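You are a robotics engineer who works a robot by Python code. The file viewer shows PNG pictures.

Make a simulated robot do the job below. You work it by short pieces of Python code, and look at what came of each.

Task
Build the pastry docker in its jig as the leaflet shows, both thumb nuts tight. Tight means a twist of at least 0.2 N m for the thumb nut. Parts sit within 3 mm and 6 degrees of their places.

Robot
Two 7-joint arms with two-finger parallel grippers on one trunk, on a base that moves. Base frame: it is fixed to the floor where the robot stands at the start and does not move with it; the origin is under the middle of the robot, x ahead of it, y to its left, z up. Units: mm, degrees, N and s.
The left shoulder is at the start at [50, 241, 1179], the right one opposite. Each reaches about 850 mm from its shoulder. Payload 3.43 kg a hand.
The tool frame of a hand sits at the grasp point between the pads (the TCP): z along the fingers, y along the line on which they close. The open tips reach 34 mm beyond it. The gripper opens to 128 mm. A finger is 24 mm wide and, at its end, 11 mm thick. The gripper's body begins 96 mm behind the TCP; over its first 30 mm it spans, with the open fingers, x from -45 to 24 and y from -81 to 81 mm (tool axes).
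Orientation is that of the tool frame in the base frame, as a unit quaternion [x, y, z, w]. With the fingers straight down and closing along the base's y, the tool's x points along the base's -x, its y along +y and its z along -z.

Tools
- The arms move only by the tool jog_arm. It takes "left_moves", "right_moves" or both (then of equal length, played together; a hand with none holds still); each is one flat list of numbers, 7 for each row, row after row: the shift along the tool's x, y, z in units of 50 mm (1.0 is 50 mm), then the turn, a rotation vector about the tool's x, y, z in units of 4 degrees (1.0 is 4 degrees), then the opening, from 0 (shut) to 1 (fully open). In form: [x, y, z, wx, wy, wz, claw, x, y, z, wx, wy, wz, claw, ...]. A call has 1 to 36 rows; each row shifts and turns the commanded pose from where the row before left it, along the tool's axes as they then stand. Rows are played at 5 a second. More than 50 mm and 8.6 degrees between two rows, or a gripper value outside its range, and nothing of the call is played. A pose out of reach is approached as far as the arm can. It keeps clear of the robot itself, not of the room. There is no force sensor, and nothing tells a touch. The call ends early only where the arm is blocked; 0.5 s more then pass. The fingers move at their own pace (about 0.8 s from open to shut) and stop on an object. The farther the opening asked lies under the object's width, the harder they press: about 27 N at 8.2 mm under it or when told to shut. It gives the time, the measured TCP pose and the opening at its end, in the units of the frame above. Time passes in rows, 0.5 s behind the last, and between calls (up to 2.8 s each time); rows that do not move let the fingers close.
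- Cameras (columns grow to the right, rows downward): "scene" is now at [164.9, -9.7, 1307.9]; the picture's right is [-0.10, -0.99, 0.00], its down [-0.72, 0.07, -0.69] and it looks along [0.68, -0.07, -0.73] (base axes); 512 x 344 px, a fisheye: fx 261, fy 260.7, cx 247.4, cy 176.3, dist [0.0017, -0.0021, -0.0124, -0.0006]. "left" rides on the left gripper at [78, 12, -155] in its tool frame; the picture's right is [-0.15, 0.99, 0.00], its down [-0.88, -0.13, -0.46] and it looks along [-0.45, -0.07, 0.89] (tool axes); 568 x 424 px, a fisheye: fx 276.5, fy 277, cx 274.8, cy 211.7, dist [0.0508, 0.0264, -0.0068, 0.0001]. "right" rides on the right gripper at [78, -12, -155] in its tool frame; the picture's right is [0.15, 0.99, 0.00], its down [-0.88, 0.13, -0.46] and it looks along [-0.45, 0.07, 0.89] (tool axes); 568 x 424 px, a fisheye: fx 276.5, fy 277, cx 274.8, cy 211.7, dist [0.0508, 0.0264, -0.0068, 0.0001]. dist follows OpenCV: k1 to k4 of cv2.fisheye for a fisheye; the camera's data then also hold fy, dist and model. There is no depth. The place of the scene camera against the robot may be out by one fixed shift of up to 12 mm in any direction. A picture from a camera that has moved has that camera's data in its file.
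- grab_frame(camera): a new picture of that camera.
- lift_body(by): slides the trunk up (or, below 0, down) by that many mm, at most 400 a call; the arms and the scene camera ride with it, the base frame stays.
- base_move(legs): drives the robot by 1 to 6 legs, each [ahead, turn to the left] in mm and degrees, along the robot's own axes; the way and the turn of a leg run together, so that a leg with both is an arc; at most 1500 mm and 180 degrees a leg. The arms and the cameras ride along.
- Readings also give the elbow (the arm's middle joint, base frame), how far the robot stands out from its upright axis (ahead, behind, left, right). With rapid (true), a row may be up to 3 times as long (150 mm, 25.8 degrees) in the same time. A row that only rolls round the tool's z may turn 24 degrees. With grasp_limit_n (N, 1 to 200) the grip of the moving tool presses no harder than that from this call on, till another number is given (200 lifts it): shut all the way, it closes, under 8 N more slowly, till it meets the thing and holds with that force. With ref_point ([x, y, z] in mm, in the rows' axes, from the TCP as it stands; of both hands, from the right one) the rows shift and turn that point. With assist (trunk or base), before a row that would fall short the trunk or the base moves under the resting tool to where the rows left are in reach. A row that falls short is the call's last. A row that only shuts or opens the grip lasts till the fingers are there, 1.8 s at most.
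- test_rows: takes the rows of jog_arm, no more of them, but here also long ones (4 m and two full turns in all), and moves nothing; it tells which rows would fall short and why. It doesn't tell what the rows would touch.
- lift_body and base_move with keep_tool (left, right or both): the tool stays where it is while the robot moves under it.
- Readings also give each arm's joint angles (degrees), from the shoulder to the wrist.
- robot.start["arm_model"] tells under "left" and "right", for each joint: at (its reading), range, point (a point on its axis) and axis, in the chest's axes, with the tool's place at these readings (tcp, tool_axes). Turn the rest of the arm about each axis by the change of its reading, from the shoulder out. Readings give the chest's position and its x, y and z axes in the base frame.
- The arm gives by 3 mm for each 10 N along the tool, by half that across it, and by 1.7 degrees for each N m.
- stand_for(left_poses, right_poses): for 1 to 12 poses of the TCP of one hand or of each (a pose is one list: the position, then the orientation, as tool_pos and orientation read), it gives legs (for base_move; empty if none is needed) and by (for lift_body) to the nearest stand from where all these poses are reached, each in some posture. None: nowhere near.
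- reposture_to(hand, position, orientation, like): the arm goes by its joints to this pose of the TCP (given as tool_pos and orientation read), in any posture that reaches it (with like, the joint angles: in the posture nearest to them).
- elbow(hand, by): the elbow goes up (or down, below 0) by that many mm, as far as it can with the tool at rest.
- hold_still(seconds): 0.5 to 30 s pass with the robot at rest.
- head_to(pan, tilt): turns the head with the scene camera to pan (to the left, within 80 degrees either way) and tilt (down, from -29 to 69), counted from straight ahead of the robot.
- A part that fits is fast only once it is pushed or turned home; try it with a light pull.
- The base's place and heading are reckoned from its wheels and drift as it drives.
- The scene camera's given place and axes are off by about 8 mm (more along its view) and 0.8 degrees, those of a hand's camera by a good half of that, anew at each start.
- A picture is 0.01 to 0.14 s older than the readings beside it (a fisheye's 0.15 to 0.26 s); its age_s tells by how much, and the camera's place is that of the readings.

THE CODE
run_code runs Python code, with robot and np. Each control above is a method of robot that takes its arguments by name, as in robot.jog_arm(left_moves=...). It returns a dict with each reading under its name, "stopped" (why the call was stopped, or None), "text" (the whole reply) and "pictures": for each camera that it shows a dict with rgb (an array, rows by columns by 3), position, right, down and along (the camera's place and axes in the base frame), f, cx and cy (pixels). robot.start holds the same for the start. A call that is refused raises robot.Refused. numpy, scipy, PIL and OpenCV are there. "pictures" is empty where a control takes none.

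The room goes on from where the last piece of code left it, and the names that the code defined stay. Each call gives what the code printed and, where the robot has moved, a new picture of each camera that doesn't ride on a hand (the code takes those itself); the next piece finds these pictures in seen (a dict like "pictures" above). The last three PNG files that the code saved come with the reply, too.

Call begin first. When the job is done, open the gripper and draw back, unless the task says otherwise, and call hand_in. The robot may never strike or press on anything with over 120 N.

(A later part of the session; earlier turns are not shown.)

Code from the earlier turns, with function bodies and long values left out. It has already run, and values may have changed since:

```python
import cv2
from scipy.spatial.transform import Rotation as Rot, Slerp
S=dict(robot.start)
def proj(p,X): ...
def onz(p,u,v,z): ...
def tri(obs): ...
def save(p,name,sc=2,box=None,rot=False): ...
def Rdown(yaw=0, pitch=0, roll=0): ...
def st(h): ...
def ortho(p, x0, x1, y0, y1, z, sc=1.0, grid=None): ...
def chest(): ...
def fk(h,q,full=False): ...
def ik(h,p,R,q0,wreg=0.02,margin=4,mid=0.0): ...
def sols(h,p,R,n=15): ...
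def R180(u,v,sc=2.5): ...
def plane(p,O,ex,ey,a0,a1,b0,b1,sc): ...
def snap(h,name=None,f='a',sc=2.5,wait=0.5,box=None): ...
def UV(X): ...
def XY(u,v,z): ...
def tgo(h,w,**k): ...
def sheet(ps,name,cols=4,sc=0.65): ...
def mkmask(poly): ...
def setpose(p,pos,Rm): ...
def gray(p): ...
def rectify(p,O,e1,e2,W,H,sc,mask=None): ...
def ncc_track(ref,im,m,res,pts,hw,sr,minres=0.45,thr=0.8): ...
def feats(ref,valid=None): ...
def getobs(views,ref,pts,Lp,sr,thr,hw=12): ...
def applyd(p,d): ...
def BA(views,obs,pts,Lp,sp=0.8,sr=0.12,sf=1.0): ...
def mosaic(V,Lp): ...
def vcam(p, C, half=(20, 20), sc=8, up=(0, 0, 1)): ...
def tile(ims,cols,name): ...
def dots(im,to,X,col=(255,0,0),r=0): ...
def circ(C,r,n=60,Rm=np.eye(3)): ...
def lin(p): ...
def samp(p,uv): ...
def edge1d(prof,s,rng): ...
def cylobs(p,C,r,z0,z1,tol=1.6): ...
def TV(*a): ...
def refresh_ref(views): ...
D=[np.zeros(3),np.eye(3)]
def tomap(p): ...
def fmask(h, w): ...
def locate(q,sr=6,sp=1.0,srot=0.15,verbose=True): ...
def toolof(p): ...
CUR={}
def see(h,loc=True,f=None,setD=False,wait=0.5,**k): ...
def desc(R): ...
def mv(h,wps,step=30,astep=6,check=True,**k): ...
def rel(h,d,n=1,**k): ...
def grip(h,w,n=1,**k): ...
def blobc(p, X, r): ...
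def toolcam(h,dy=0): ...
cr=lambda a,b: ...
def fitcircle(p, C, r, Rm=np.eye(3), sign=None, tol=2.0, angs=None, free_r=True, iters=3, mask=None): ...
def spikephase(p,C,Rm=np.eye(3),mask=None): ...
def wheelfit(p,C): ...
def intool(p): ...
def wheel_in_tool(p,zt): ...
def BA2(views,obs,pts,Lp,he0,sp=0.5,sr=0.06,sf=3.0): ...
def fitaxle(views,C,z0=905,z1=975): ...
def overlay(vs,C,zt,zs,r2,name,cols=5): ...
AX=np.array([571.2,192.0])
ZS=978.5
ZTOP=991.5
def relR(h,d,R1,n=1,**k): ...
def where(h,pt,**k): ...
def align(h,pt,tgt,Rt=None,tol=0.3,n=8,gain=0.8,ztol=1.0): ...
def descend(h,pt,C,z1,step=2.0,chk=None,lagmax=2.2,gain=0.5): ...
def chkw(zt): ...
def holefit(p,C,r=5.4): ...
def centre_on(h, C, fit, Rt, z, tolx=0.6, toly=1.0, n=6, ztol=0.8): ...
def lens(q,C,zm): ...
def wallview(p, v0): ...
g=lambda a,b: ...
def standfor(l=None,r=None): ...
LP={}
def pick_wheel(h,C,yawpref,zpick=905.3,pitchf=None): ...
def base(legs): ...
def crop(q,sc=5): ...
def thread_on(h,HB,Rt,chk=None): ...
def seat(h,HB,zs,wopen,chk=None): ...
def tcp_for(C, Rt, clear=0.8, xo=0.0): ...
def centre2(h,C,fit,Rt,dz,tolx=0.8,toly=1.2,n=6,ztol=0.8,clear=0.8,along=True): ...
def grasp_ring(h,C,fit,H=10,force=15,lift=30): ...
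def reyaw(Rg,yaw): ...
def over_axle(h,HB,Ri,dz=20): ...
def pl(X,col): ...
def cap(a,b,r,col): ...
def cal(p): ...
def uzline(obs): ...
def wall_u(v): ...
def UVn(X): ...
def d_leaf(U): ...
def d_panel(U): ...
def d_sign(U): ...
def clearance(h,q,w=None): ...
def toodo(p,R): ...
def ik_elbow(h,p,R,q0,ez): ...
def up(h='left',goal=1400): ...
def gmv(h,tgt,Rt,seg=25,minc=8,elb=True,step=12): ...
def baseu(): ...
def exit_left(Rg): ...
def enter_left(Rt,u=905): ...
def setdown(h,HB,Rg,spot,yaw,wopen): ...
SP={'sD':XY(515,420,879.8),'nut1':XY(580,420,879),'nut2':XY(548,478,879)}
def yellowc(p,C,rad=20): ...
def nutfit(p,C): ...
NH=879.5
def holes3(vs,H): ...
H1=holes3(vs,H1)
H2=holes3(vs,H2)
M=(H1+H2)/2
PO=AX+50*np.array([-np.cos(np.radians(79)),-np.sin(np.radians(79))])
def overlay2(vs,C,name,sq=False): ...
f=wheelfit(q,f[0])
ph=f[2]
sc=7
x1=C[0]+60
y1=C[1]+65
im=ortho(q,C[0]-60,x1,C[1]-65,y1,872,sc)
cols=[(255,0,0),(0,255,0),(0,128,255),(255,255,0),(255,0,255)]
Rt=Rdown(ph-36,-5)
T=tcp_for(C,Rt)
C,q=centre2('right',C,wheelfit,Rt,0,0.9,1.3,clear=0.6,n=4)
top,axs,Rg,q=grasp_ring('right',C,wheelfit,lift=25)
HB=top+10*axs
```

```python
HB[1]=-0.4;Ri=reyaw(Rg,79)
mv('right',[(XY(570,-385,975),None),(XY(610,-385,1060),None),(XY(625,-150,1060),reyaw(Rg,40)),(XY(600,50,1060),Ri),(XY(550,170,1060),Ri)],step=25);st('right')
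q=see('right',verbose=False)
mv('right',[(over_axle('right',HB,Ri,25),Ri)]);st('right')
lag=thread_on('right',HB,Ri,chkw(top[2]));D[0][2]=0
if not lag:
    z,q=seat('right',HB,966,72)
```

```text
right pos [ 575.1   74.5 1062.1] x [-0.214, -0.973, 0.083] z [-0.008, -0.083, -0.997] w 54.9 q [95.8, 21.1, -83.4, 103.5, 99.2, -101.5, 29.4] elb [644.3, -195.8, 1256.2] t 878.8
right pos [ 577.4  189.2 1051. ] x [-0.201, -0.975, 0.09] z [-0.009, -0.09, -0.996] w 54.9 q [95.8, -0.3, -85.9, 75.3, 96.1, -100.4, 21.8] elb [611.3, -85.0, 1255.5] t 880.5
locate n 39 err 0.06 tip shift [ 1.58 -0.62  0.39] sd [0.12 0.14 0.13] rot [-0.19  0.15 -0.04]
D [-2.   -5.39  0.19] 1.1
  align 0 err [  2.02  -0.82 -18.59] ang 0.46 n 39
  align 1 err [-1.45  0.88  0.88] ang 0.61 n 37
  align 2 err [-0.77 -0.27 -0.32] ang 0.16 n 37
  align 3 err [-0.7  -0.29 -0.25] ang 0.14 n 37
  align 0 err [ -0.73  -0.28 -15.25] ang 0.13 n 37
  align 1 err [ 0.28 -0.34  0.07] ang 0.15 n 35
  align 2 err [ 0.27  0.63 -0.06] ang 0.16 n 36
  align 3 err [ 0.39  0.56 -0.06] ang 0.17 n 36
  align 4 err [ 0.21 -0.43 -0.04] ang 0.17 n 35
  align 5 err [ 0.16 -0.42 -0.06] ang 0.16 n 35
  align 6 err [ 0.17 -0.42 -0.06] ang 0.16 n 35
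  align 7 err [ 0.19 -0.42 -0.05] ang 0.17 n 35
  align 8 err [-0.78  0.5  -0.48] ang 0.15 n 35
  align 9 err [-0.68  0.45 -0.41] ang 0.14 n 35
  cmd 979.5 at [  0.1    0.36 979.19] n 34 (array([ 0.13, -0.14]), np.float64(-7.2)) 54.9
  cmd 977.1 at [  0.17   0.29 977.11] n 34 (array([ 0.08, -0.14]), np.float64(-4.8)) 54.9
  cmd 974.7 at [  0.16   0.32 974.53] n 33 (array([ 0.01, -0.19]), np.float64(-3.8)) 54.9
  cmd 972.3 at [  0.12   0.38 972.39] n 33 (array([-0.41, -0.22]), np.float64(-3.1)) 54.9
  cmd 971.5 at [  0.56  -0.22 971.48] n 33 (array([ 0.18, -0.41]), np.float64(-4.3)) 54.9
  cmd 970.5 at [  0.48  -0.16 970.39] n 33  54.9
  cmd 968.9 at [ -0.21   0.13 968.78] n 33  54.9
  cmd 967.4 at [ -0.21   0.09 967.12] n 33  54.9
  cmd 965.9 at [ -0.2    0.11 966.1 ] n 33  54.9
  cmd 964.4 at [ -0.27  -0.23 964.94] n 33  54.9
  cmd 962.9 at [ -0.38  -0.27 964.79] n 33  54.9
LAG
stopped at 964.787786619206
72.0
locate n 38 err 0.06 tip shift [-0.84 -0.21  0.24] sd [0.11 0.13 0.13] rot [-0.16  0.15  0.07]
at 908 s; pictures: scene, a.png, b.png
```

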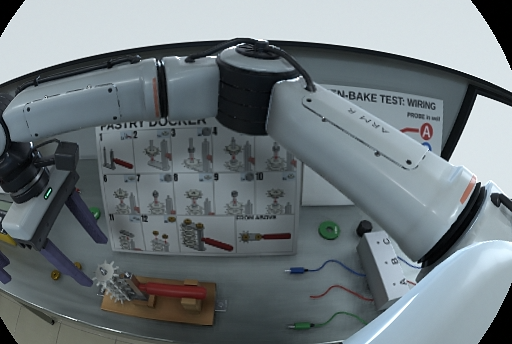

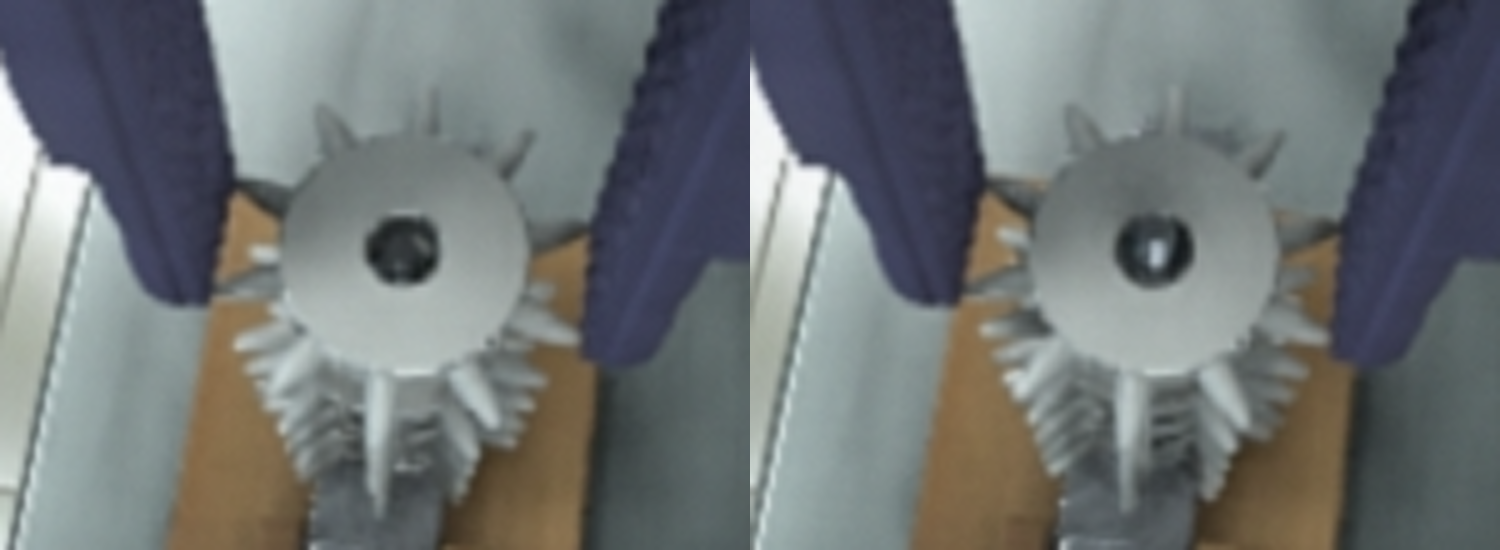

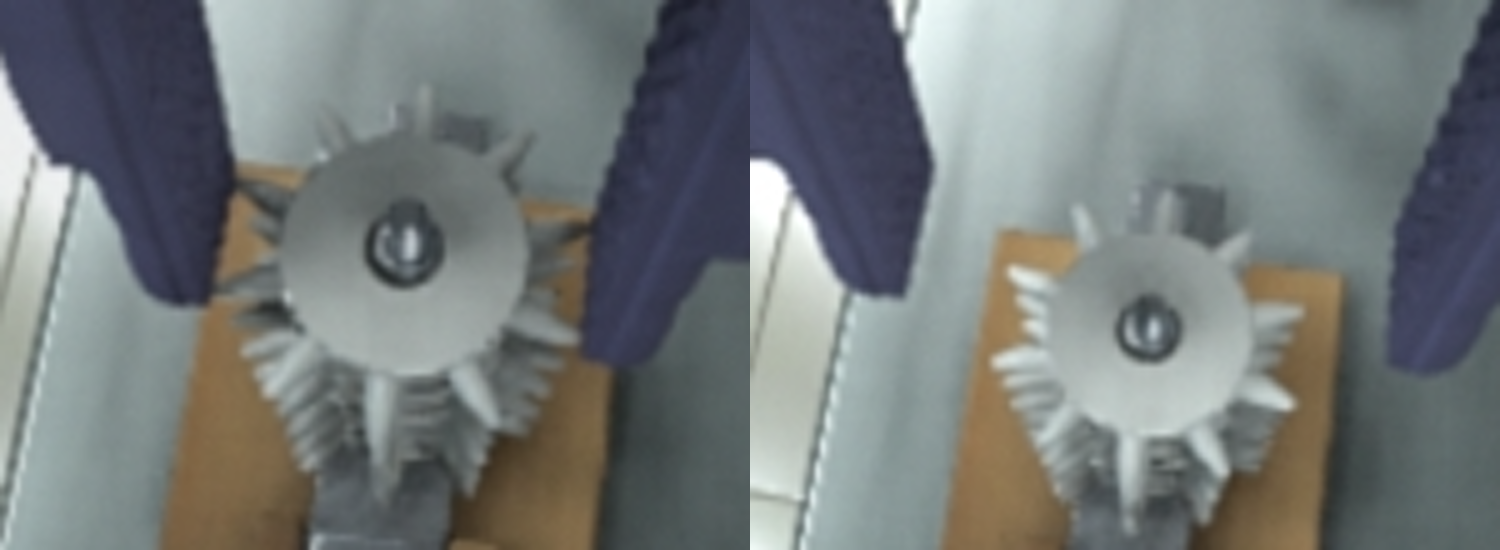

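```python
mv('right',[(XY(560,170,1060),Rdown(79)),(XY(600,50,1060),Rdown(60)),(XY(625,-150,1060),Rdown(30)),(XY(630,-470,1040),Rdown(-10))]);st('right')
grip('right',100,3)
mv('right',[([575,-570,975],Rdown(-5,10))]);pv1=see('right',loc=False)
mv('right',[([590,-570,955],Rdown(-5,50))]);st('right');pv2=see('right',loc=False)
M0=M+[4,6,0]
save(np.hstack([vcam(pv1,M0,(50,32),7.5)[0],vcam(pv2,M0,(50,32),7.5)[0]]),'a',1)
```

```text
right pos [ 538.6 -569.4 1038.8] x [-0.98, 0.197, -0.005] z [0.007, 0.005, -1.0] w 72.0 q [86.1, 135.2, -79.3, 106.0, 95.1, -96.5, 6.6] elb [243.1, -523.8, 1234.9] t 913.9
NOT MOVED right hand would fall short: row 5 (row 5: joint 2 at its end (1 is at the shoulder); short by 4.0 mm and 6.0 degrees; another posture of the arm reaches the last pose; with assist the robot looks for a place from which the rows are in reach)
Traceback (most recent call last):
  File "code92", line 5, in <module>
    mv('right',[([590,-570,955],Rdown(-5,50))]);st('right');pv2=see('right',loc=False)
    ~~^^^^^^^^^^^^^^^^^^^^^^^^^^^^^^^^^^^^^^^^^
  File "code32", line 59, in mv
    if 'every row' not in t: print('NOT MOVED',t);raise RuntimeError('reach')
                                                  ^^^^^^^^^^^^^^^^^^^^^^^^^^^
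RuntimeError: reach
at 917 s; pictures: scene
```

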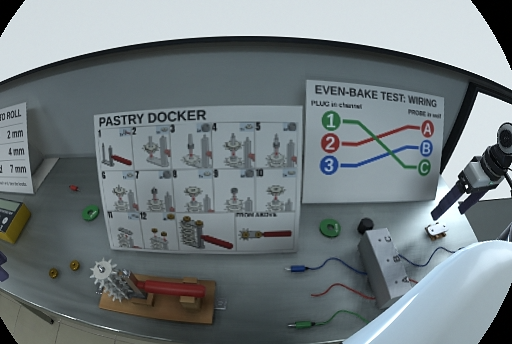

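```python
mv('right',[([610,-570,955],Rdown(-12,36))]);st('right');pv2=see('right',loc=False)
M0=M+[4,6,0]
save(np.hstack([vcam(pv1,M0,(50,32),7.5)[0],vcam(pv2,M0,(50,32),7.5)[0]]),'a',1)
```

```text
right pos [ 602.2 -577.   955.9] x [-0.789, 0.19, -0.585] z [0.568, -0.136, -0.811] w 100.1 q [81.8, 146.6, -103.8, 118.5, 78.4, -35.6, 14.4] elb [187.6, -499.9, 1245.9] t 918.2
at 919 s; pictures: scene, a.png
```

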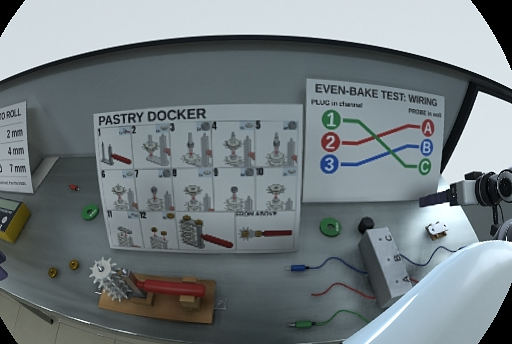

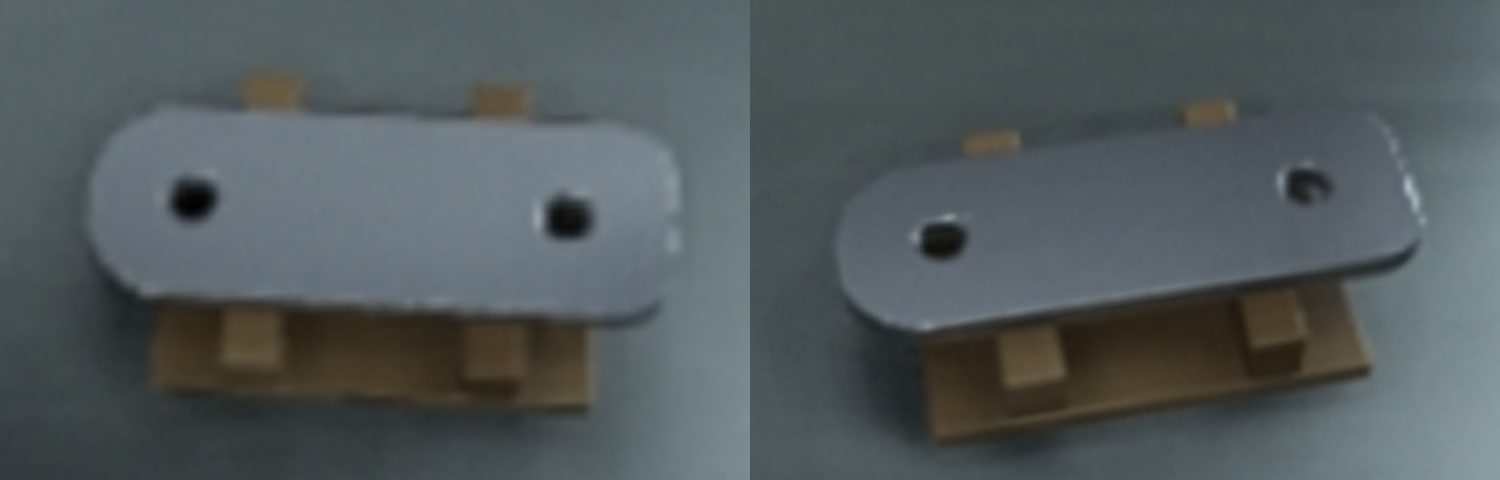

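```python
def darkc(p,C,rad=5.0,Rm=np.eye(3)):
    # centre of a dark round hole in a plane
    C=np.array(C,float)
    for it in range(4):
        a=np.arange(-rad-2,rad+2.01,0.2);A,B=np.meshgrid(a,a);g=samp(p,proj(p,C+A[...,None]*Rm[:,0]+B[...,None]*Rm[:,1])).mean(-1);rr=np.hypot(A,B)
        bg=np.median(g[(rr>rad)&(rr<rad+2)]);lo=np.percentile(g[rr<rad],10);w=np.clip((bg-g)/(bg-lo)*2-0.5,0,1)*(rr<rad)
        C=C+(w*A).sum()/w.sum()*Rm[:,0]+(w*B).sum()/w.sum()*Rm[:,1]
    return C,np.sqrt(w.sum()*0.04/np.pi)
def platefit(p,C):
    e=PE;a=darkc(p,np.array(C)+25*e,7)[0];b=darkc(p,np.array(C)-25*e,7)[0];a=darkc(p,a)[0];b=darkc(p,b)[0]
    return (a+b)/2,np.degrees(np.arctan2(*(a-b)[1::-1])),np.linalg.norm(a-b),a,b
PE=(H1-H2)/np.linalg.norm(H1-H2);PE[2]=0
PZ=887.0
mv('right',[([575,-570,975],Rdown(-12,0)),([572,-568,965],Rdown(-91))]);grip('right',44,4);st('right')
q=see('right',loc=False);M1=np.array([571,-568,PZ])
im=ortho(q,M1[0]-35,M1[0]+35,M1[1]-50,M1[1]+50,PZ,7,10);f=platefit(q,M1);print(f)
save(im,'a',1)
```

```text
right pos [ 562.7 -572.1  963.7] x [0.034, 0.999, 0.0] z [0.003, -0.0, -1.0] w 44.1 q [59.8, 130.4, -87.4, 103.2, 105.1, -65.6, 85.5] elb [289.2, -523.5, 1317.7] t 926.3
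(array([ 573.26, -571.49,  887.  ]), np.float64(88.45026064888232), np.float64(50.626656456517225), array([ 573.95, -546.19,  887.  ]), array([ 572.58, -596.8 ,  887.  ]))
at 927 s; pictures: scene, a.png
```

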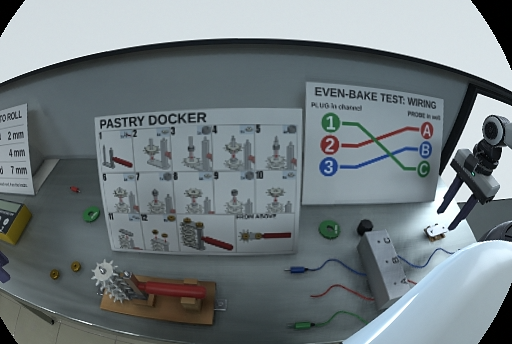

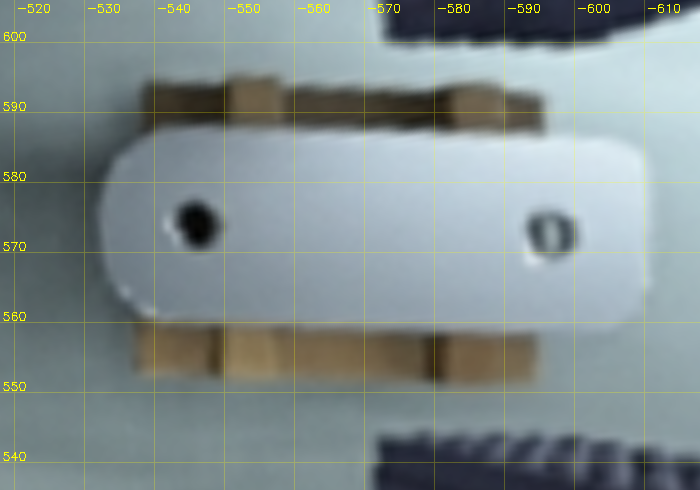

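```python
def platedges(p,C,ang):
    # outline in the plane z=C[2]: ends along e, sides along n
    e=np.array([np.cos(np.radians(ang)),np.sin(np.radians(ang)),0]);n=np.array([-e[1],e[0],0]);s=np.arange(-4,4.01,0.1);out=[]
    for c0,d,l,ls in[(39,e,n,(-2,-1,0,1,2)),(39,-e,n,(-3,-1.5,0,1.5,3))]:
        pr=samp(p,proj(p,np.array(C)+(c0+s)[:,None,None]*d+np.array(ls)[None,:,None]*l)).mean(1);x,g=edge1d(pr,s,(-3,3));out.append(c0+x if x is not None else np.nan)
    return out
def plate_tool(q,zt):
    pt=intool(q);a=darkc(pt,darkc(pt,[25,0,zt],7)[0])[0];b=darkc(pt,darkc(pt,[-25,0,zt],7)[0])[0];m=(a+b)/2;ang=np.degrees(np.arctan2(*(a-b)[1::-1]))
    e=platedges(pt,m,ang);print('zt',zt,'holes',a,b,'spacing %.2f ang %.2f'%(np.linalg.norm(a-b),ang),'ends',np.round(e,2),'L %.2f'%sum(e));return a,b,ang,e
C=f[0].copy();Rt=Rdown(f[1]-180);grip('right',20,4)
mv('right',[([*C[:2],935],Rt)]);q=see('right',loc=False);C=platefit(q,C)[0]
mv('right',[([*C[:2],926],Rt)]);q=see('right',loc=False);z=CUR['right'][0][2];zs=[]
for i in range(9):
    rel('right',[0,0,-1.3]);z-=1.3;q=see('right',loc=False);tp=CUR['right'][0];print(round(z,1),tp,S['right_tool_pos'][2]);plate_tool(q,34.6)
    if tp[2]-z>3: break
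qtouch=q
save(q['rgb'][110:270,210:330],'a',5,rot=True)
rel('right',[0,0,14],n=2)
```

```text
925.8 [ 575.33 -570.84  925.31] 924.7
zt 34.6 holes [26.43 -0.54 34.6 ] [-23.36  -0.62  34.6 ] spacing 49.79 ang 0.09 ends [38.6  38.32] L 76.92
924.5 [ 574.7  -572.    922.67] 923.6
zt 34.6 holes [26.86 -0.35 34.6 ] [-23.48  -0.5   34.6 ] spacing 50.34 ang 0.17 ends [38.87 38.69] L 77.56
923.2 [ 574.82 -571.6   922.7 ] 923.2
zt 34.6 holes [26.46 -0.29 34.6 ] [-23.9   -0.44  34.6 ] spacing 50.35 ang 0.17 ends [39.07 38.95] L 78.02
921.9 [ 575.96 -571.53  921.48] 922.3
zt 34.6 holes [25.42 -0.51 34.6 ] [-25.4   -0.73  34.6 ] spacing 50.83 ang 0.25 ends [39.33 39.  ] L 78.33
920.6 [ 575.56 -570.9   920.65] 921.8
zt 34.6 holes [25.23 -0.5  34.6 ] [-25.83  -0.69  34.6 ] spacing 51.07 ang 0.21 ends [39.49 39.16] L 78.65
919.3 [ 575.51 -570.76  920.59] 921.2
zt 34.6 holes [25.21 -0.48 34.6 ] [-25.84  -0.71  34.6 ] spacing 51.05 ang 0.26 ends [39.49 39.07] L 78.56
918.0 [ 575.56 -570.7   920.51] 921.1
zt 34.6 holes [25.21 -0.5  34.6 ] [-25.83  -0.73  34.6 ] spacing 51.04 ang 0.26 ends [39.48 39.07] L 78.55
916.7 [ 575.94 -570.73  920.31] 920.9
zt 34.6 holes [25.22 -0.5  34.6 ] [-25.81  -0.76  34.6 ] spacing 51.04 ang 0.30 ends [39.51 39.08] L 78.59
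at 939 s; pictures: scene, a.png
```

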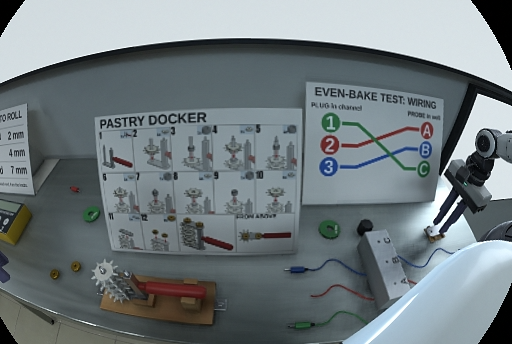

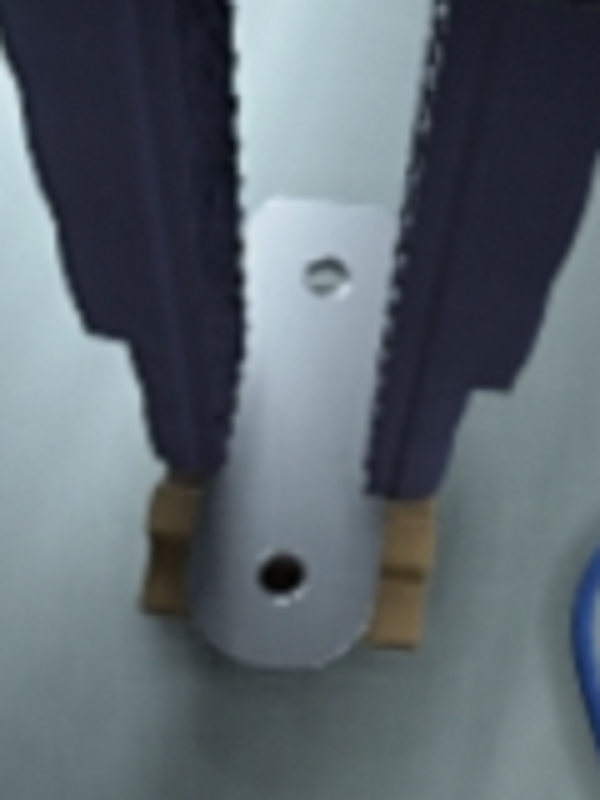

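```python
PZ=886.2;C[2]=PZ
grip('right',38,4)
def pfit(p,C): return platefit(p,C)
q=see('right',loc=False);f=platefit(q,C);print(f);C=f[0];Rt=Rdown(f[1]-180)
C,q=centre_on('right',C,pfit,Rt,924,0.7,1.2,ztol=1.5)
C,q=centre_on('right',C,pfit,Rt,915.8,0.8,1.5,n=4)
plate_tool(q,CUR['right'][0][2]-PZ)
z0=CUR['right'][0][2]
print(grip('right',0,4,grasp_limit_n=18))
q=see('right',loc=False);zt=(z0+CUR['right'][0][2])/2-PZ;plate_tool(q,zt);a=q['rgb'][110:270,210:330]
Rg=CUR['right'][1];print(desc(Rg))
mv('right',[(CUR['right'][0]+[0,0,20],None)],step=7)
q=see('right',loc=False);plate_tool(q,zt);print(S['right_grip_width'])
save(np.hstack([q['rgb'][110:270,210:330],a]),'a',5,rot=True)
```

```text
(array([ 575.24, -571.99,  886.2 ]), np.float64(88.3642201812275), np.float64(50.80601923965193), array([ 575.97, -546.59,  886.2 ]), array([ 574.52, -597.38,  886.2 ]))
  centre 0 part [ 575.2  -572.06  886.2 ] err tool [ 0.51 -1.48] dz -6.14 yaw -91.61 z [-0.0074, 0.0001]
  centre 1 part [ 574.57 -572.34  886.2 ] err tool [-0.6   0.17] dz 0.21 yaw -91.54 z [-0.0076, 0.0008]
  centre 0 part [ 574.6  -572.38  886.2 ] err tool [-0.51  0.2 ] dz -8.10 yaw -91.54 z [-0.0076, 0.0006]
  centre 1 part [ 575.29 -571.92  886.2 ] err tool [-0.78 -0.69] dz -1.08 yaw -91.62 z [-0.0043, 0.0012]
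  centre 2 part [ 573.91 -571.26  886.2 ] err tool [-0.82 -0.52] dz -1.29 yaw -91.61 z [-0.0007, 0.0015]
  centre 3 part [ 575.26 -571.47  886.2 ] err tool [-1.08 -0.51] dz -1.78 yaw -91.49 z [-0.0009, 0.0003]
zt 31.384869049361782 holes [24.59 -0.37 31.38] [-26.78  -0.58  31.38] spacing 51.37 ang 0.24 ends [39.65 39.29] L 78.94
26.5
zt 31.133420677889944 holes [24.89 -0.12 31.13] [-26.33  -0.28  31.13] spacing 51.22 ang 0.18 ends [39.58 39.04] L 78.61
yaw -91.66 z [-0.0023, -0.0075]
zt 31.133420677889944 holes [24.87 -0.09 31.13] [-26.82  -0.28  31.13] spacing 51.70 ang 0.22 ends [39.79 38.72] L 78.52
26.5
at 950 s; pictures: scene, a.png
```

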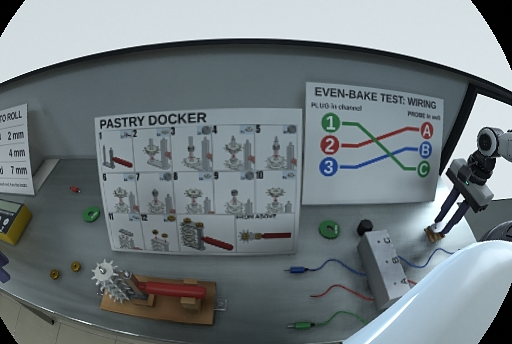

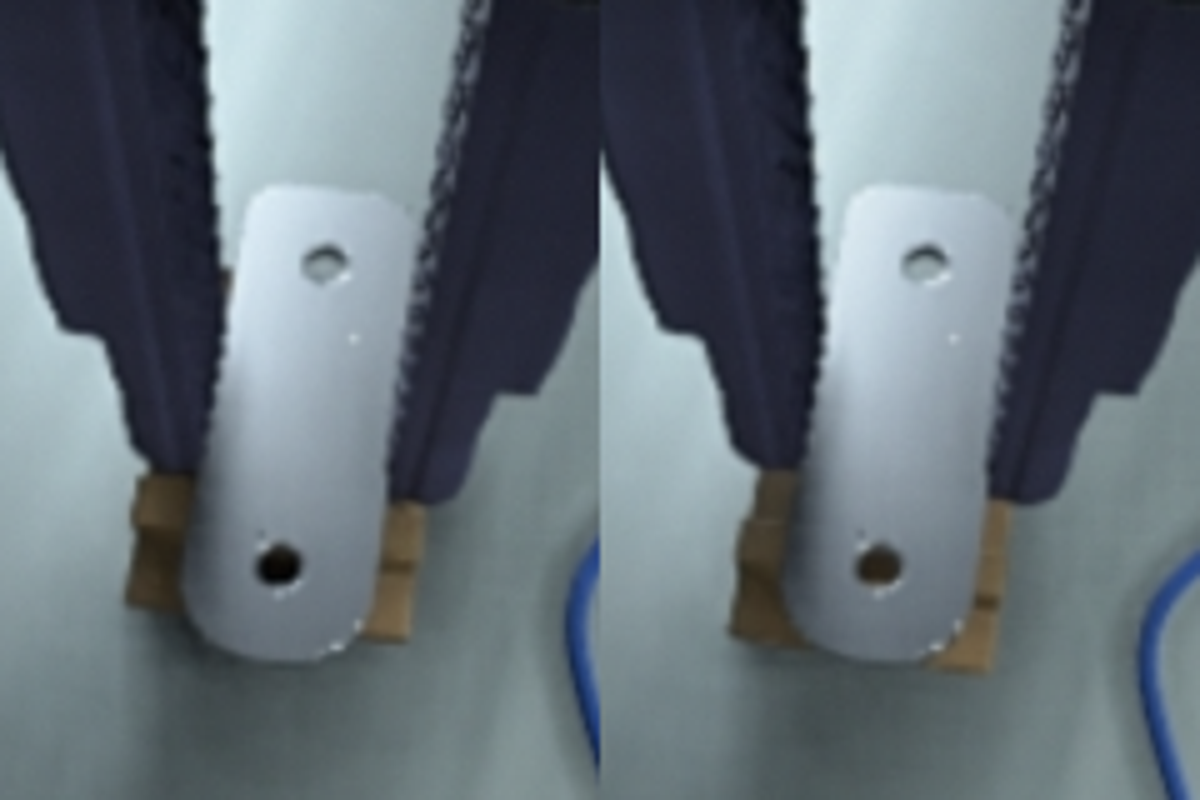

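```python
pt=intool(q);zt=31.1
def toolview(q,x0,x1,y0,y1,z,sc):
    A,B=np.meshgrid(np.arange(x0,x1,1/sc),np.arange(y0,y1,1/sc));uv=proj(intool(q),np.stack([A,B,np.full_like(A,z)],-1)).astype(np.float32)
    return cv2.remap(q['rgb'],uv[...,0],uv[...,1],cv2.INTER_LANCZOS4),(lambda X:np.stack([(np.asarray(X)[...,0]-x0)*sc,(np.asarray(X)[...,1]-y0)*sc],-1))
im,to=toolview(q,-44,44,-17,17,zt,17);cx,cy=-0.4,-0.2
for sx in(25,-25): dots(im,to,circ([cx+sx,cy,0],3.4,50));dots(im,to,[[cx+sx,cy,0]],r=2)
t=np.linspace(-1,1,40)
for sx in(39,-39): dots(im,to,np.stack([cx+sx+0*t,cy+14*t,0*t],1))
for sy in(13.5,-13.5): dots(im,to,np.stack([cx+39*t,cy+sy+0*t,0*t],1))
save(im,'a',1)
```

```text
at 950 s; pictures: a.png
```

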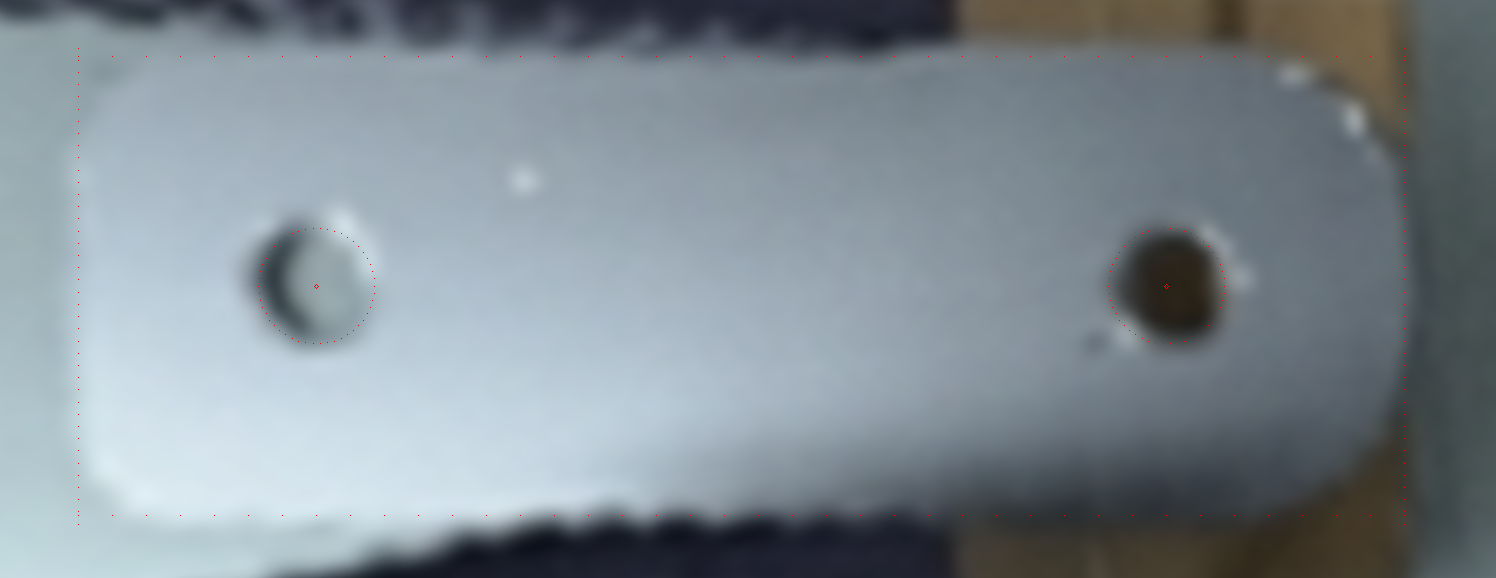

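```python
HB=np.array([-0.4,-0.25,34.8]);MID=(AX+PO)/2
Ri=reyaw(Rg,79.15);print(desc(Ri))
Ri=Rot.from_euler('z',79.15,degrees=True)*Rot.from_quat([0,1,0,0])
mv('right',[([572,-568,1000],None),(XY(630,-440,1055),Rdown(-40)),(XY(625,-150,1060),Rdown(20)),(XY(600,50,1060),Ri),(XY(550,170,1060),Ri)],step=25);st('right')
q=see('right',verbose=False)
mv('right',[(np.array([*MID,ZTOP+18])-Ri.apply(HB),Ri)])
q=see('right',setD=True,sr=10,sp=3,srot=0.3);D[0][2]=0;plate_tool(q,31.1)
def holes_err(h='right'):
    tp,tR=CUR[h];a=tp+tR.apply(HB+[25,0.06,0]);b=tp+tR.apply(HB+[-25,-0.06,0]);return a-[*PO,0],b-[*AX,0]
X,q=align('right',HB,[*MID,ZTOP+2.5],Ri,tol=0.3,n=12,ztol=0.8);print(holes_err(),desc(CUR['right'][1]))
save(q['rgb'][110:270,210:330],'a',5,rot=True)
```

```text
yaw 79.15 z [0.0035, 0.007]
right pos [ 572.4   76.  1061.8] x [-0.208, -0.978, -0.006] z [0.001, 0.006, -1.0] w 26.5 q [92.9, 23.8, -79.6, 107.5, 95.8, -99.9, 30.3] elb [646.7, -212.2, 1245.3] t 958.6
locate n 43 err 0.05 tip shift [-1.97  0.03  1.09] sd [0.08 0.12 0.12] rot [-0.13  0.22  0.06]
D [-3.11 -6.26  0.93] 1.14
zt 31.1 holes [ 11.8  -11.86  31.1 ] [-4.71 -1.73 31.1 ] spacing 19.38 ang -31.54 ends [nan nan] L nan
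  align 0 err [ -0.62   0.68 -13.56] ang 0.35 n 43
  align 1 err [-0.61 -0.54 -0.1 ] ang 0.38 n 42
  align 2 err [-0.71 -0.44 -0.22] ang 0.36 n 42
  align 3 err [ 0.36  0.39 -0.08] ang 0.34 n 43
  align 4 err [ 0.43  0.33 -0.08] ang 0.35 n 43
  align 5 err [-0.71 -0.54  0.18] ang 0.35 n 42
  align 6 err [-0.82 -0.48  0.14] ang 0.36 n 42
  align 7 err [0.3  0.38 0.35] ang 0.36 n 42
  align 8 err [0.38 0.32 0.36] ang 0.37 n 42
  align 9 err [0.37 0.33 0.36] ang 0.37 n 42
  align 10 err [ 0.19 -0.71 -0.56] ang 0.35 n 42
  align 11 err [ 0.2   0.36 -0.32] ang 0.35 n 43
(array([ -0.24,  -0.35, 994.32]), array([ -0.17,  -0.36, 994.32])) yaw 79.05 z [0.0058, -0.0012]
at 971 s; pictures: scene, a.png
```

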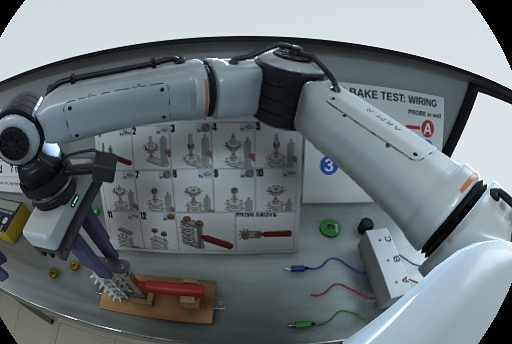

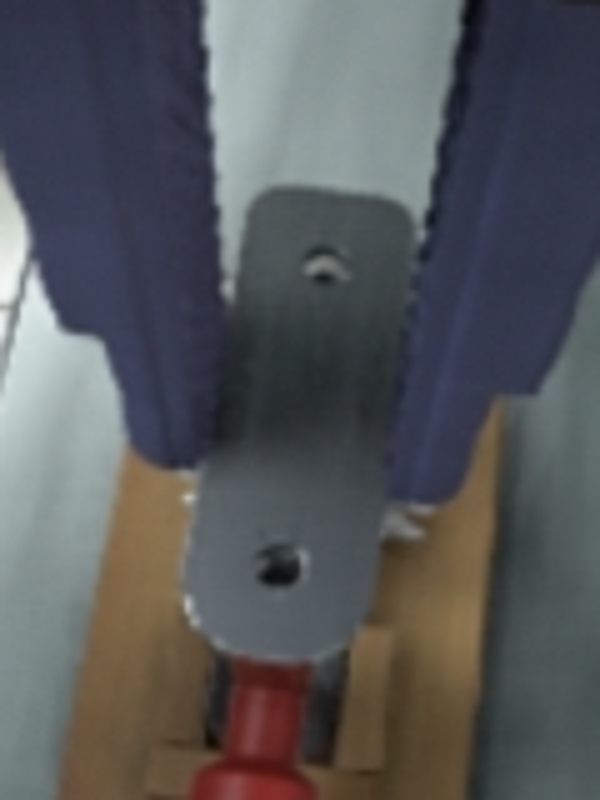

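```python
ims=[]
def chkp(q):
    ims.append(cv2.resize(q['rgb'][125:245,235:305][::-1,::-1],None,fx=3.5,fy=3.5,interpolation=cv2.INTER_CUBIC));return ''
X,q,lag=descend('right',HB,MID,ZTOP-6.5,step=1.6,chk=chkp,lagmax=1.6)
tile(ims,len(ims),'a')
```

```text
cmd 992.7 at [ -0.14  -0.28 991.84] n 41  26.5
  cmd 991.1 at [ -0.1   -0.35 990.65] n 41  26.5
  cmd 989.5 at [ -0.06  -0.24 988.89] n 40  26.5
  cmd 987.9 at [ -0.01  -0.21 987.49] n 40  26.5
  cmd 986.3 at [ -0.05  -0.15 985.74] n 39  26.5
  cmd 985.0 at [  0.1    0.82 984.45] n 39  26.5
at 977 s; pictures: scene, a.png
```

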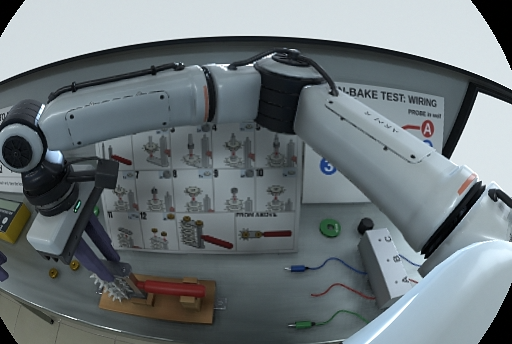

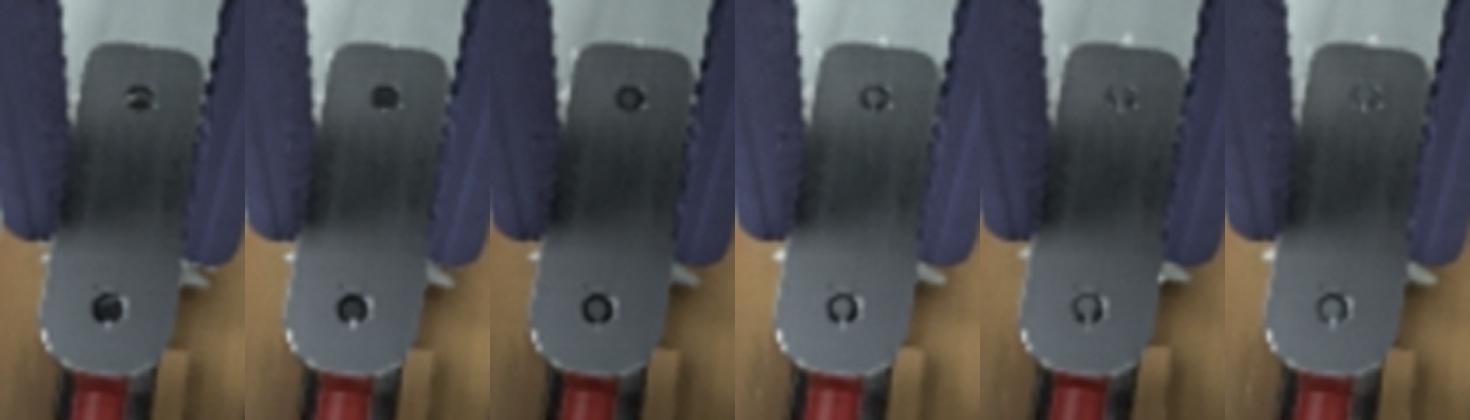

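```python
ims=[]
X,q,lag=descend('right',HB,MID,ZS-3.5,step=1.5,chk=chkp,lagmax=1.5)
print('stop',X)
if X[2]<ZS+1.5:
    rel('right',[0,0,lag]);print(grip('right',40,4));see('right',verbose=False)
    mv('right',[([*MID,1050],None)],step=15);grip('right',100,4)
    q=see('right',verbose=False);chkp(q);tile(ims,len(ims),'a')
    mv('right',[([MID[0]+45,MID[1]+5,1045],Rdown(0,38))]);st('right');qs=see('right')
    im,to,_=vcam(qs,[*MID,945],(75,75),6);save(im,'b',1)
```

```text
cmd 983.0 at [ -0.05  -0.16 983.24] n 39  26.5
  cmd 981.5 at [  0.08  -0.12 981.56] n 39  26.5
  cmd 980.0 at [  0.1   -0.14 980.34] n 39  26.5
  cmd 978.5 at [  0.19  -0.21 978.79] n 39  26.5
  cmd 977.0 at [  0.2   -0.5  977.51] n 39  26.5
  cmd 975.5 at [  0.21  -0.45 977.53] n 39  26.5
LAG
stop [566.64 167.   977.53]
40.5
right pos [ 618.3  165.2 1043.1] x [-0.786, 0.016, -0.618] z [0.618, -0.01, -0.786] w 99.7 q [103.0, 1.1, -99.0, 100.7, 69.2, -100.1, 122.5] elb [609.3, -91.4, 1282.1] t 992.0
locate n 62 err 0.05 tip shift [1.57 1.67 2.06] sd [0.13 0.06 0.11] rot [ 0.07 -0.05 -0.04]
at 992 s; pictures: scene, a.png, b.png
```

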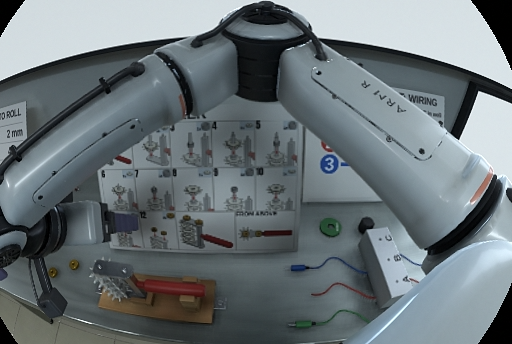

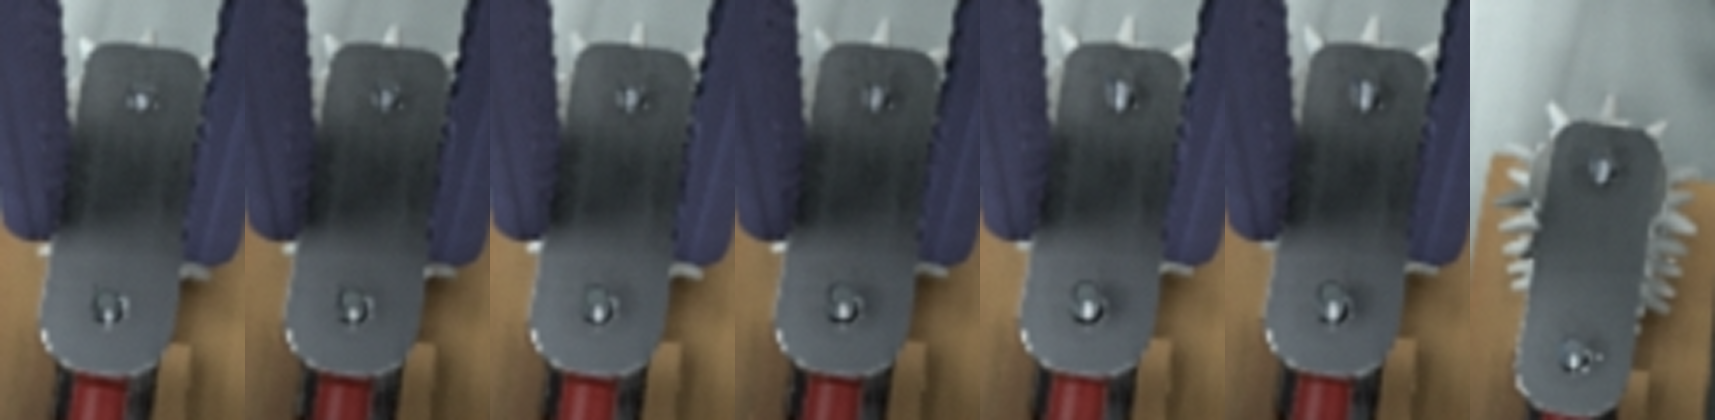

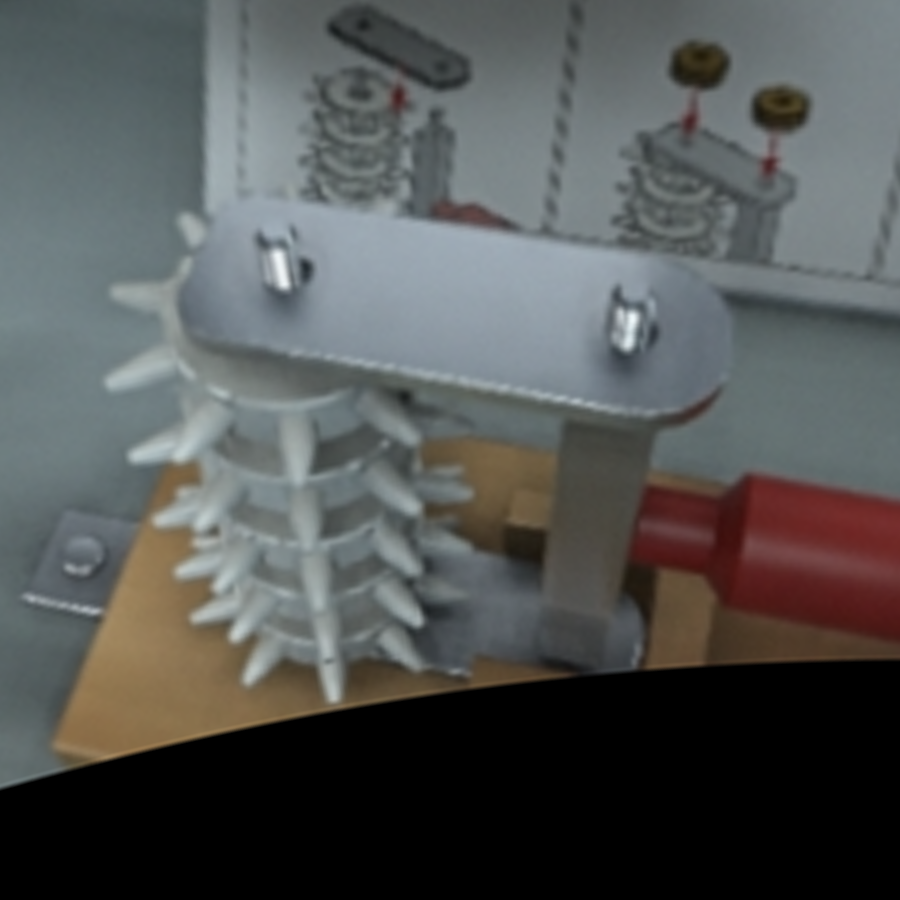

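```python
mv('right',[([600,100,1055],Rdown(40,20)),([595,30,1045],Rdown(80,35)),([592,10,1020],Rdown(95,50))]);st('right');print(clearance('right',S['right_joint angles']))
o=see('right',f='b')
see('left',loc=False);grip('left',38,3)
C=SP['nut2'].copy();C[2]=NH;Rt=Rdown(-60)
mv('left',[([*C[:2],1010],Rt),([*C[:2],945],Rt)]);st('left')
n1=see('left',loc=False);C=nutfit(n1,C)[0];print(C)
mv('left',[([*C[:2],945],Rdown(20))]);n2=see('left',loc=False)
mv('left',[([*C[:2],945],Rdown(-60)),([*C[:2],945],Rdown(-150))]);n3=see('left',loc=False)
mv('left',[([*C[:2],945],Rt)])
print(tri([(p,*proj(p,nutfit(p,C)[0])) for p in(n1,n2,n3)]))
tile([ortho(p,C[0]-20,C[0]+20,C[1]-20,C[1]+20,NH,9,10) for p in(n1,n2,n3)],3,'a')
```

```text
right pos [ 594.7    2.8 1017.9] x [0.048, -0.64, -0.767] z [-0.051, 0.765, -0.642] w 99.7 q [80.9, 77.2, -92.5, 133.2, 98.7, -35.2, -23.8] elb [535.7, -465.8, 1210.5] t 996.9
{}
locate n 39 err 0.06 tip shift [-0.87  0.11  0.48] sd [0.03 0.06 0.05] rot [-0.02 -0.11 -0.17]
left pos [626.5 381.2 946.1] x [-0.484, 0.875, 0.002] z [-0.002, 0.001, -1.0] w 37.7 q [91.0, 30.8, -100.1, 72.8, 93.8, -81.2, -43.3] elb [340.1, 451.9, 1226.3] t 1000.8
[619.02 385.9  879.5 ]
(array([618.28, 386.07, 882.84]), [array([-0.8,  0.7]), array([ 0.6, -0. ]), array([-0.2, -0.7])])
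at 1016 s; pictures: scene, b.png, a.png
```

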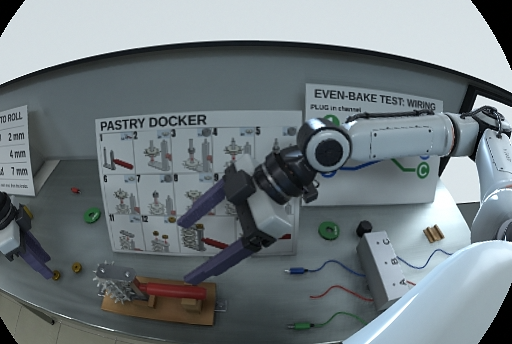

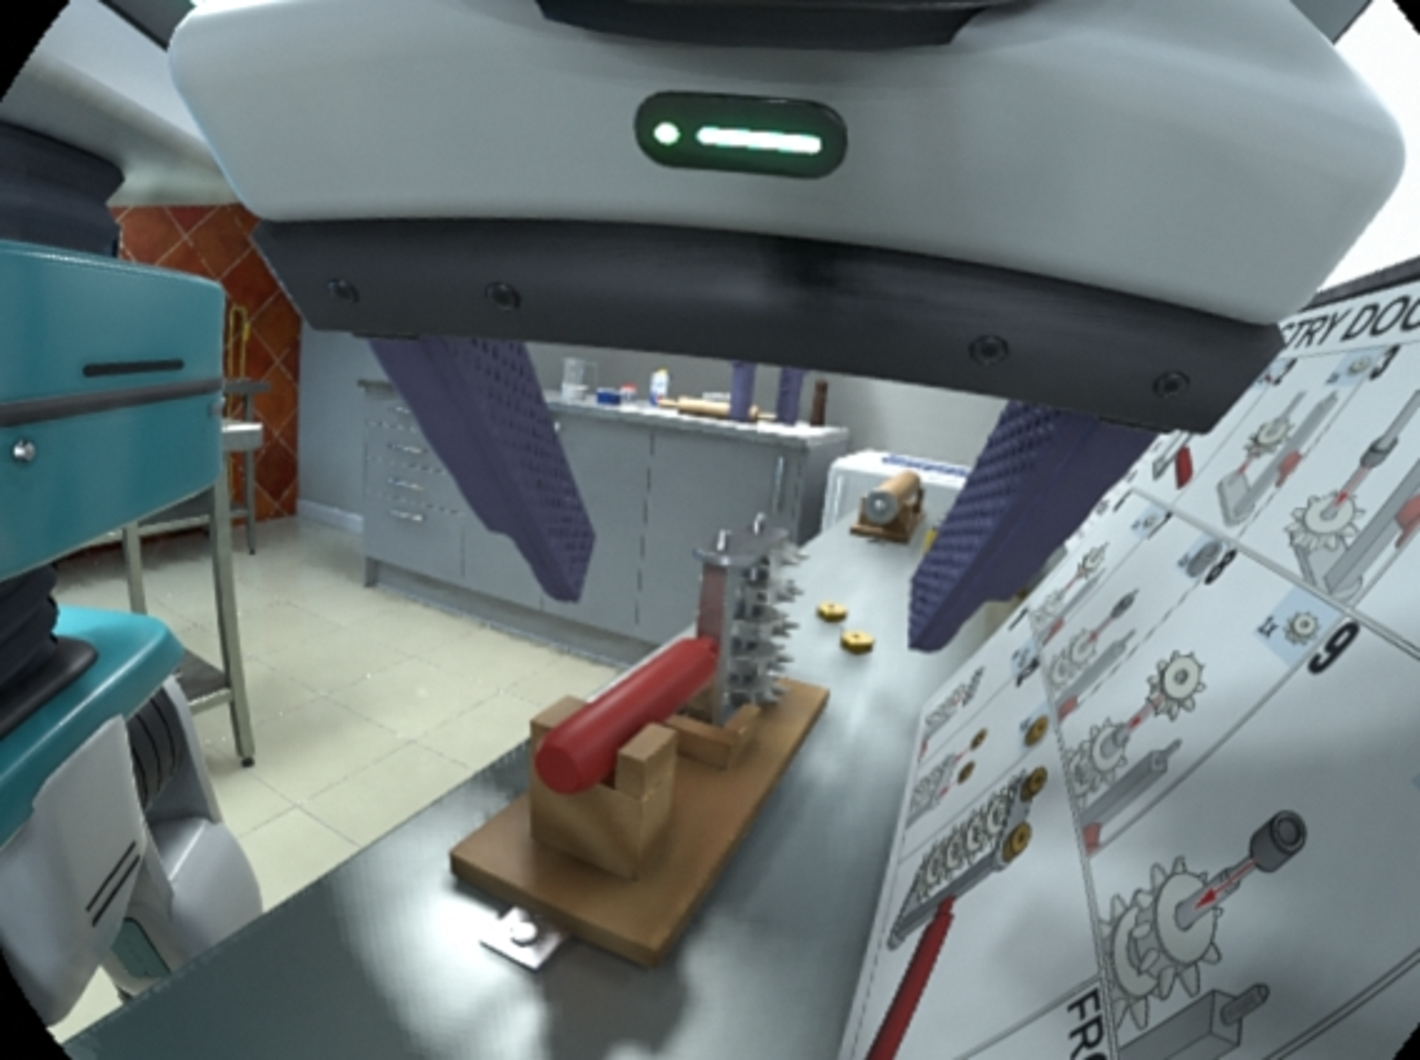

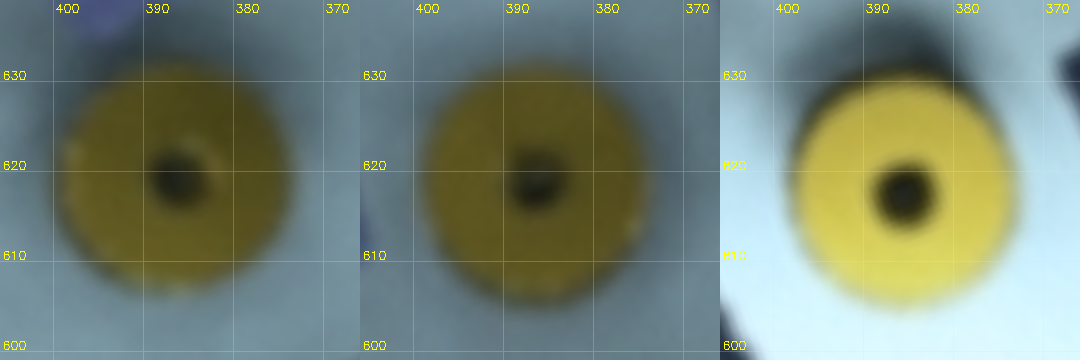

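```python
NH=880.;C[2]=NH
C,q=centre2('left',C,nutfit,Rt,14,1.0,1.5,ztol=2)
C,q=centre2('left',C,nutfit,Rt,0,0.45,1.5,clear=2.4,n=9,ztol=1.0)
top,axs,Rg,q=grasp_ring('left',C,nutfit,lift=25)
assert 23<S['left_grip_width']<26.5
top[1]=0.35;HB=top+10*axs;print(HB);Ri=Rdown(-101)
mv('left',[([*C[:2],1055],None),(np.array([*AX,ZTOP+22])-Ri.apply(HB),Ri)])
q=see('left',setD=True,sr=10,sp=3,srot=0.3);D[0][2]=0
X,q=align('left',HB,[*AX,ZTOP+6],Ri,tol=0.6,n=5)
o=see('right',verbose=False,wait=0)
def nutoverlay(ps,X,H=10,r=12.5,half=(30,22),sc=10,C=None):
    ims=[]
    for p in ps:
        im,to,_=vcam(p,X+[0,0,2] if C is None else C,half,sc)
        dots(im,to,circ(X,r,70));dots(im,to,circ(X+[0,0,H],r,70));dots(im,to,circ(X+[0,0,H],3,24))
        for c in(AX,PO): dots(im,to,circ([*c,ZTOP],3,24),(0,255,0))
        ims.append(im)
    return np.hstack(ims)
save(nutoverlay([q,o],X),'b',1)
```

```text
centre 0 part [618.96 384.77 880.  ] err tool [-1.03 -0.73 25.88] yaw -60.00 z [-0.0032, 0.0033]
  centre 1 part [618.52 385.61 880.  ] err tool [ 1.29  0.98 -0.75] yaw -59.97 z [-0.004, 0.005]
  centre 2 part [619.67 384.86 880.  ] err tool [-0.48  0.46 -0.16] yaw -60.05 z [-0.0025, 0.0042]
  centre 0 part [619.54 384.61 880.  ] err tool [-0.69  0.21 12.24] yaw -60.05 z [-0.0024, 0.0042]
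  centre 1 part [619.72 386.06 880.  ] err tool [0.81 0.23 0.55] yaw -59.94 z [-0.004, 0.0049]
  centre 2 part [619.07 384.62 880.  ] err tool [-0.15 -0.21  0.05] yaw -59.90 z [-0.0034, 0.0037]
width 24.6 before [-0.06 -0.3  27.15] after [ 0.07  0.07 27.04] axis [-0.01  0.    1.  ]
24.6
[-0.05  0.36 37.1 ]
locate n 38 err 0.06 tip shift [-1.32  1.26 -0.48] sd [0.09 0.13 0.13] rot [-0.02 -0.04  0.06]
D [-4.63 -4.22 -0.51] 1.07
  align 0 err [  1.52  -1.53 -16.82] ang 0.40 n 38
  align 1 err [-2.03  0.06 -0.04] ang 0.49 n 31
  align 2 err [ 0.39  0.59 -0.03] ang 0.32 n 31
  align 3 err [ 0.09 -0.45  0.12] ang 0.32 n 31
at 1032 s; pictures: scene, a.png, b.png
```

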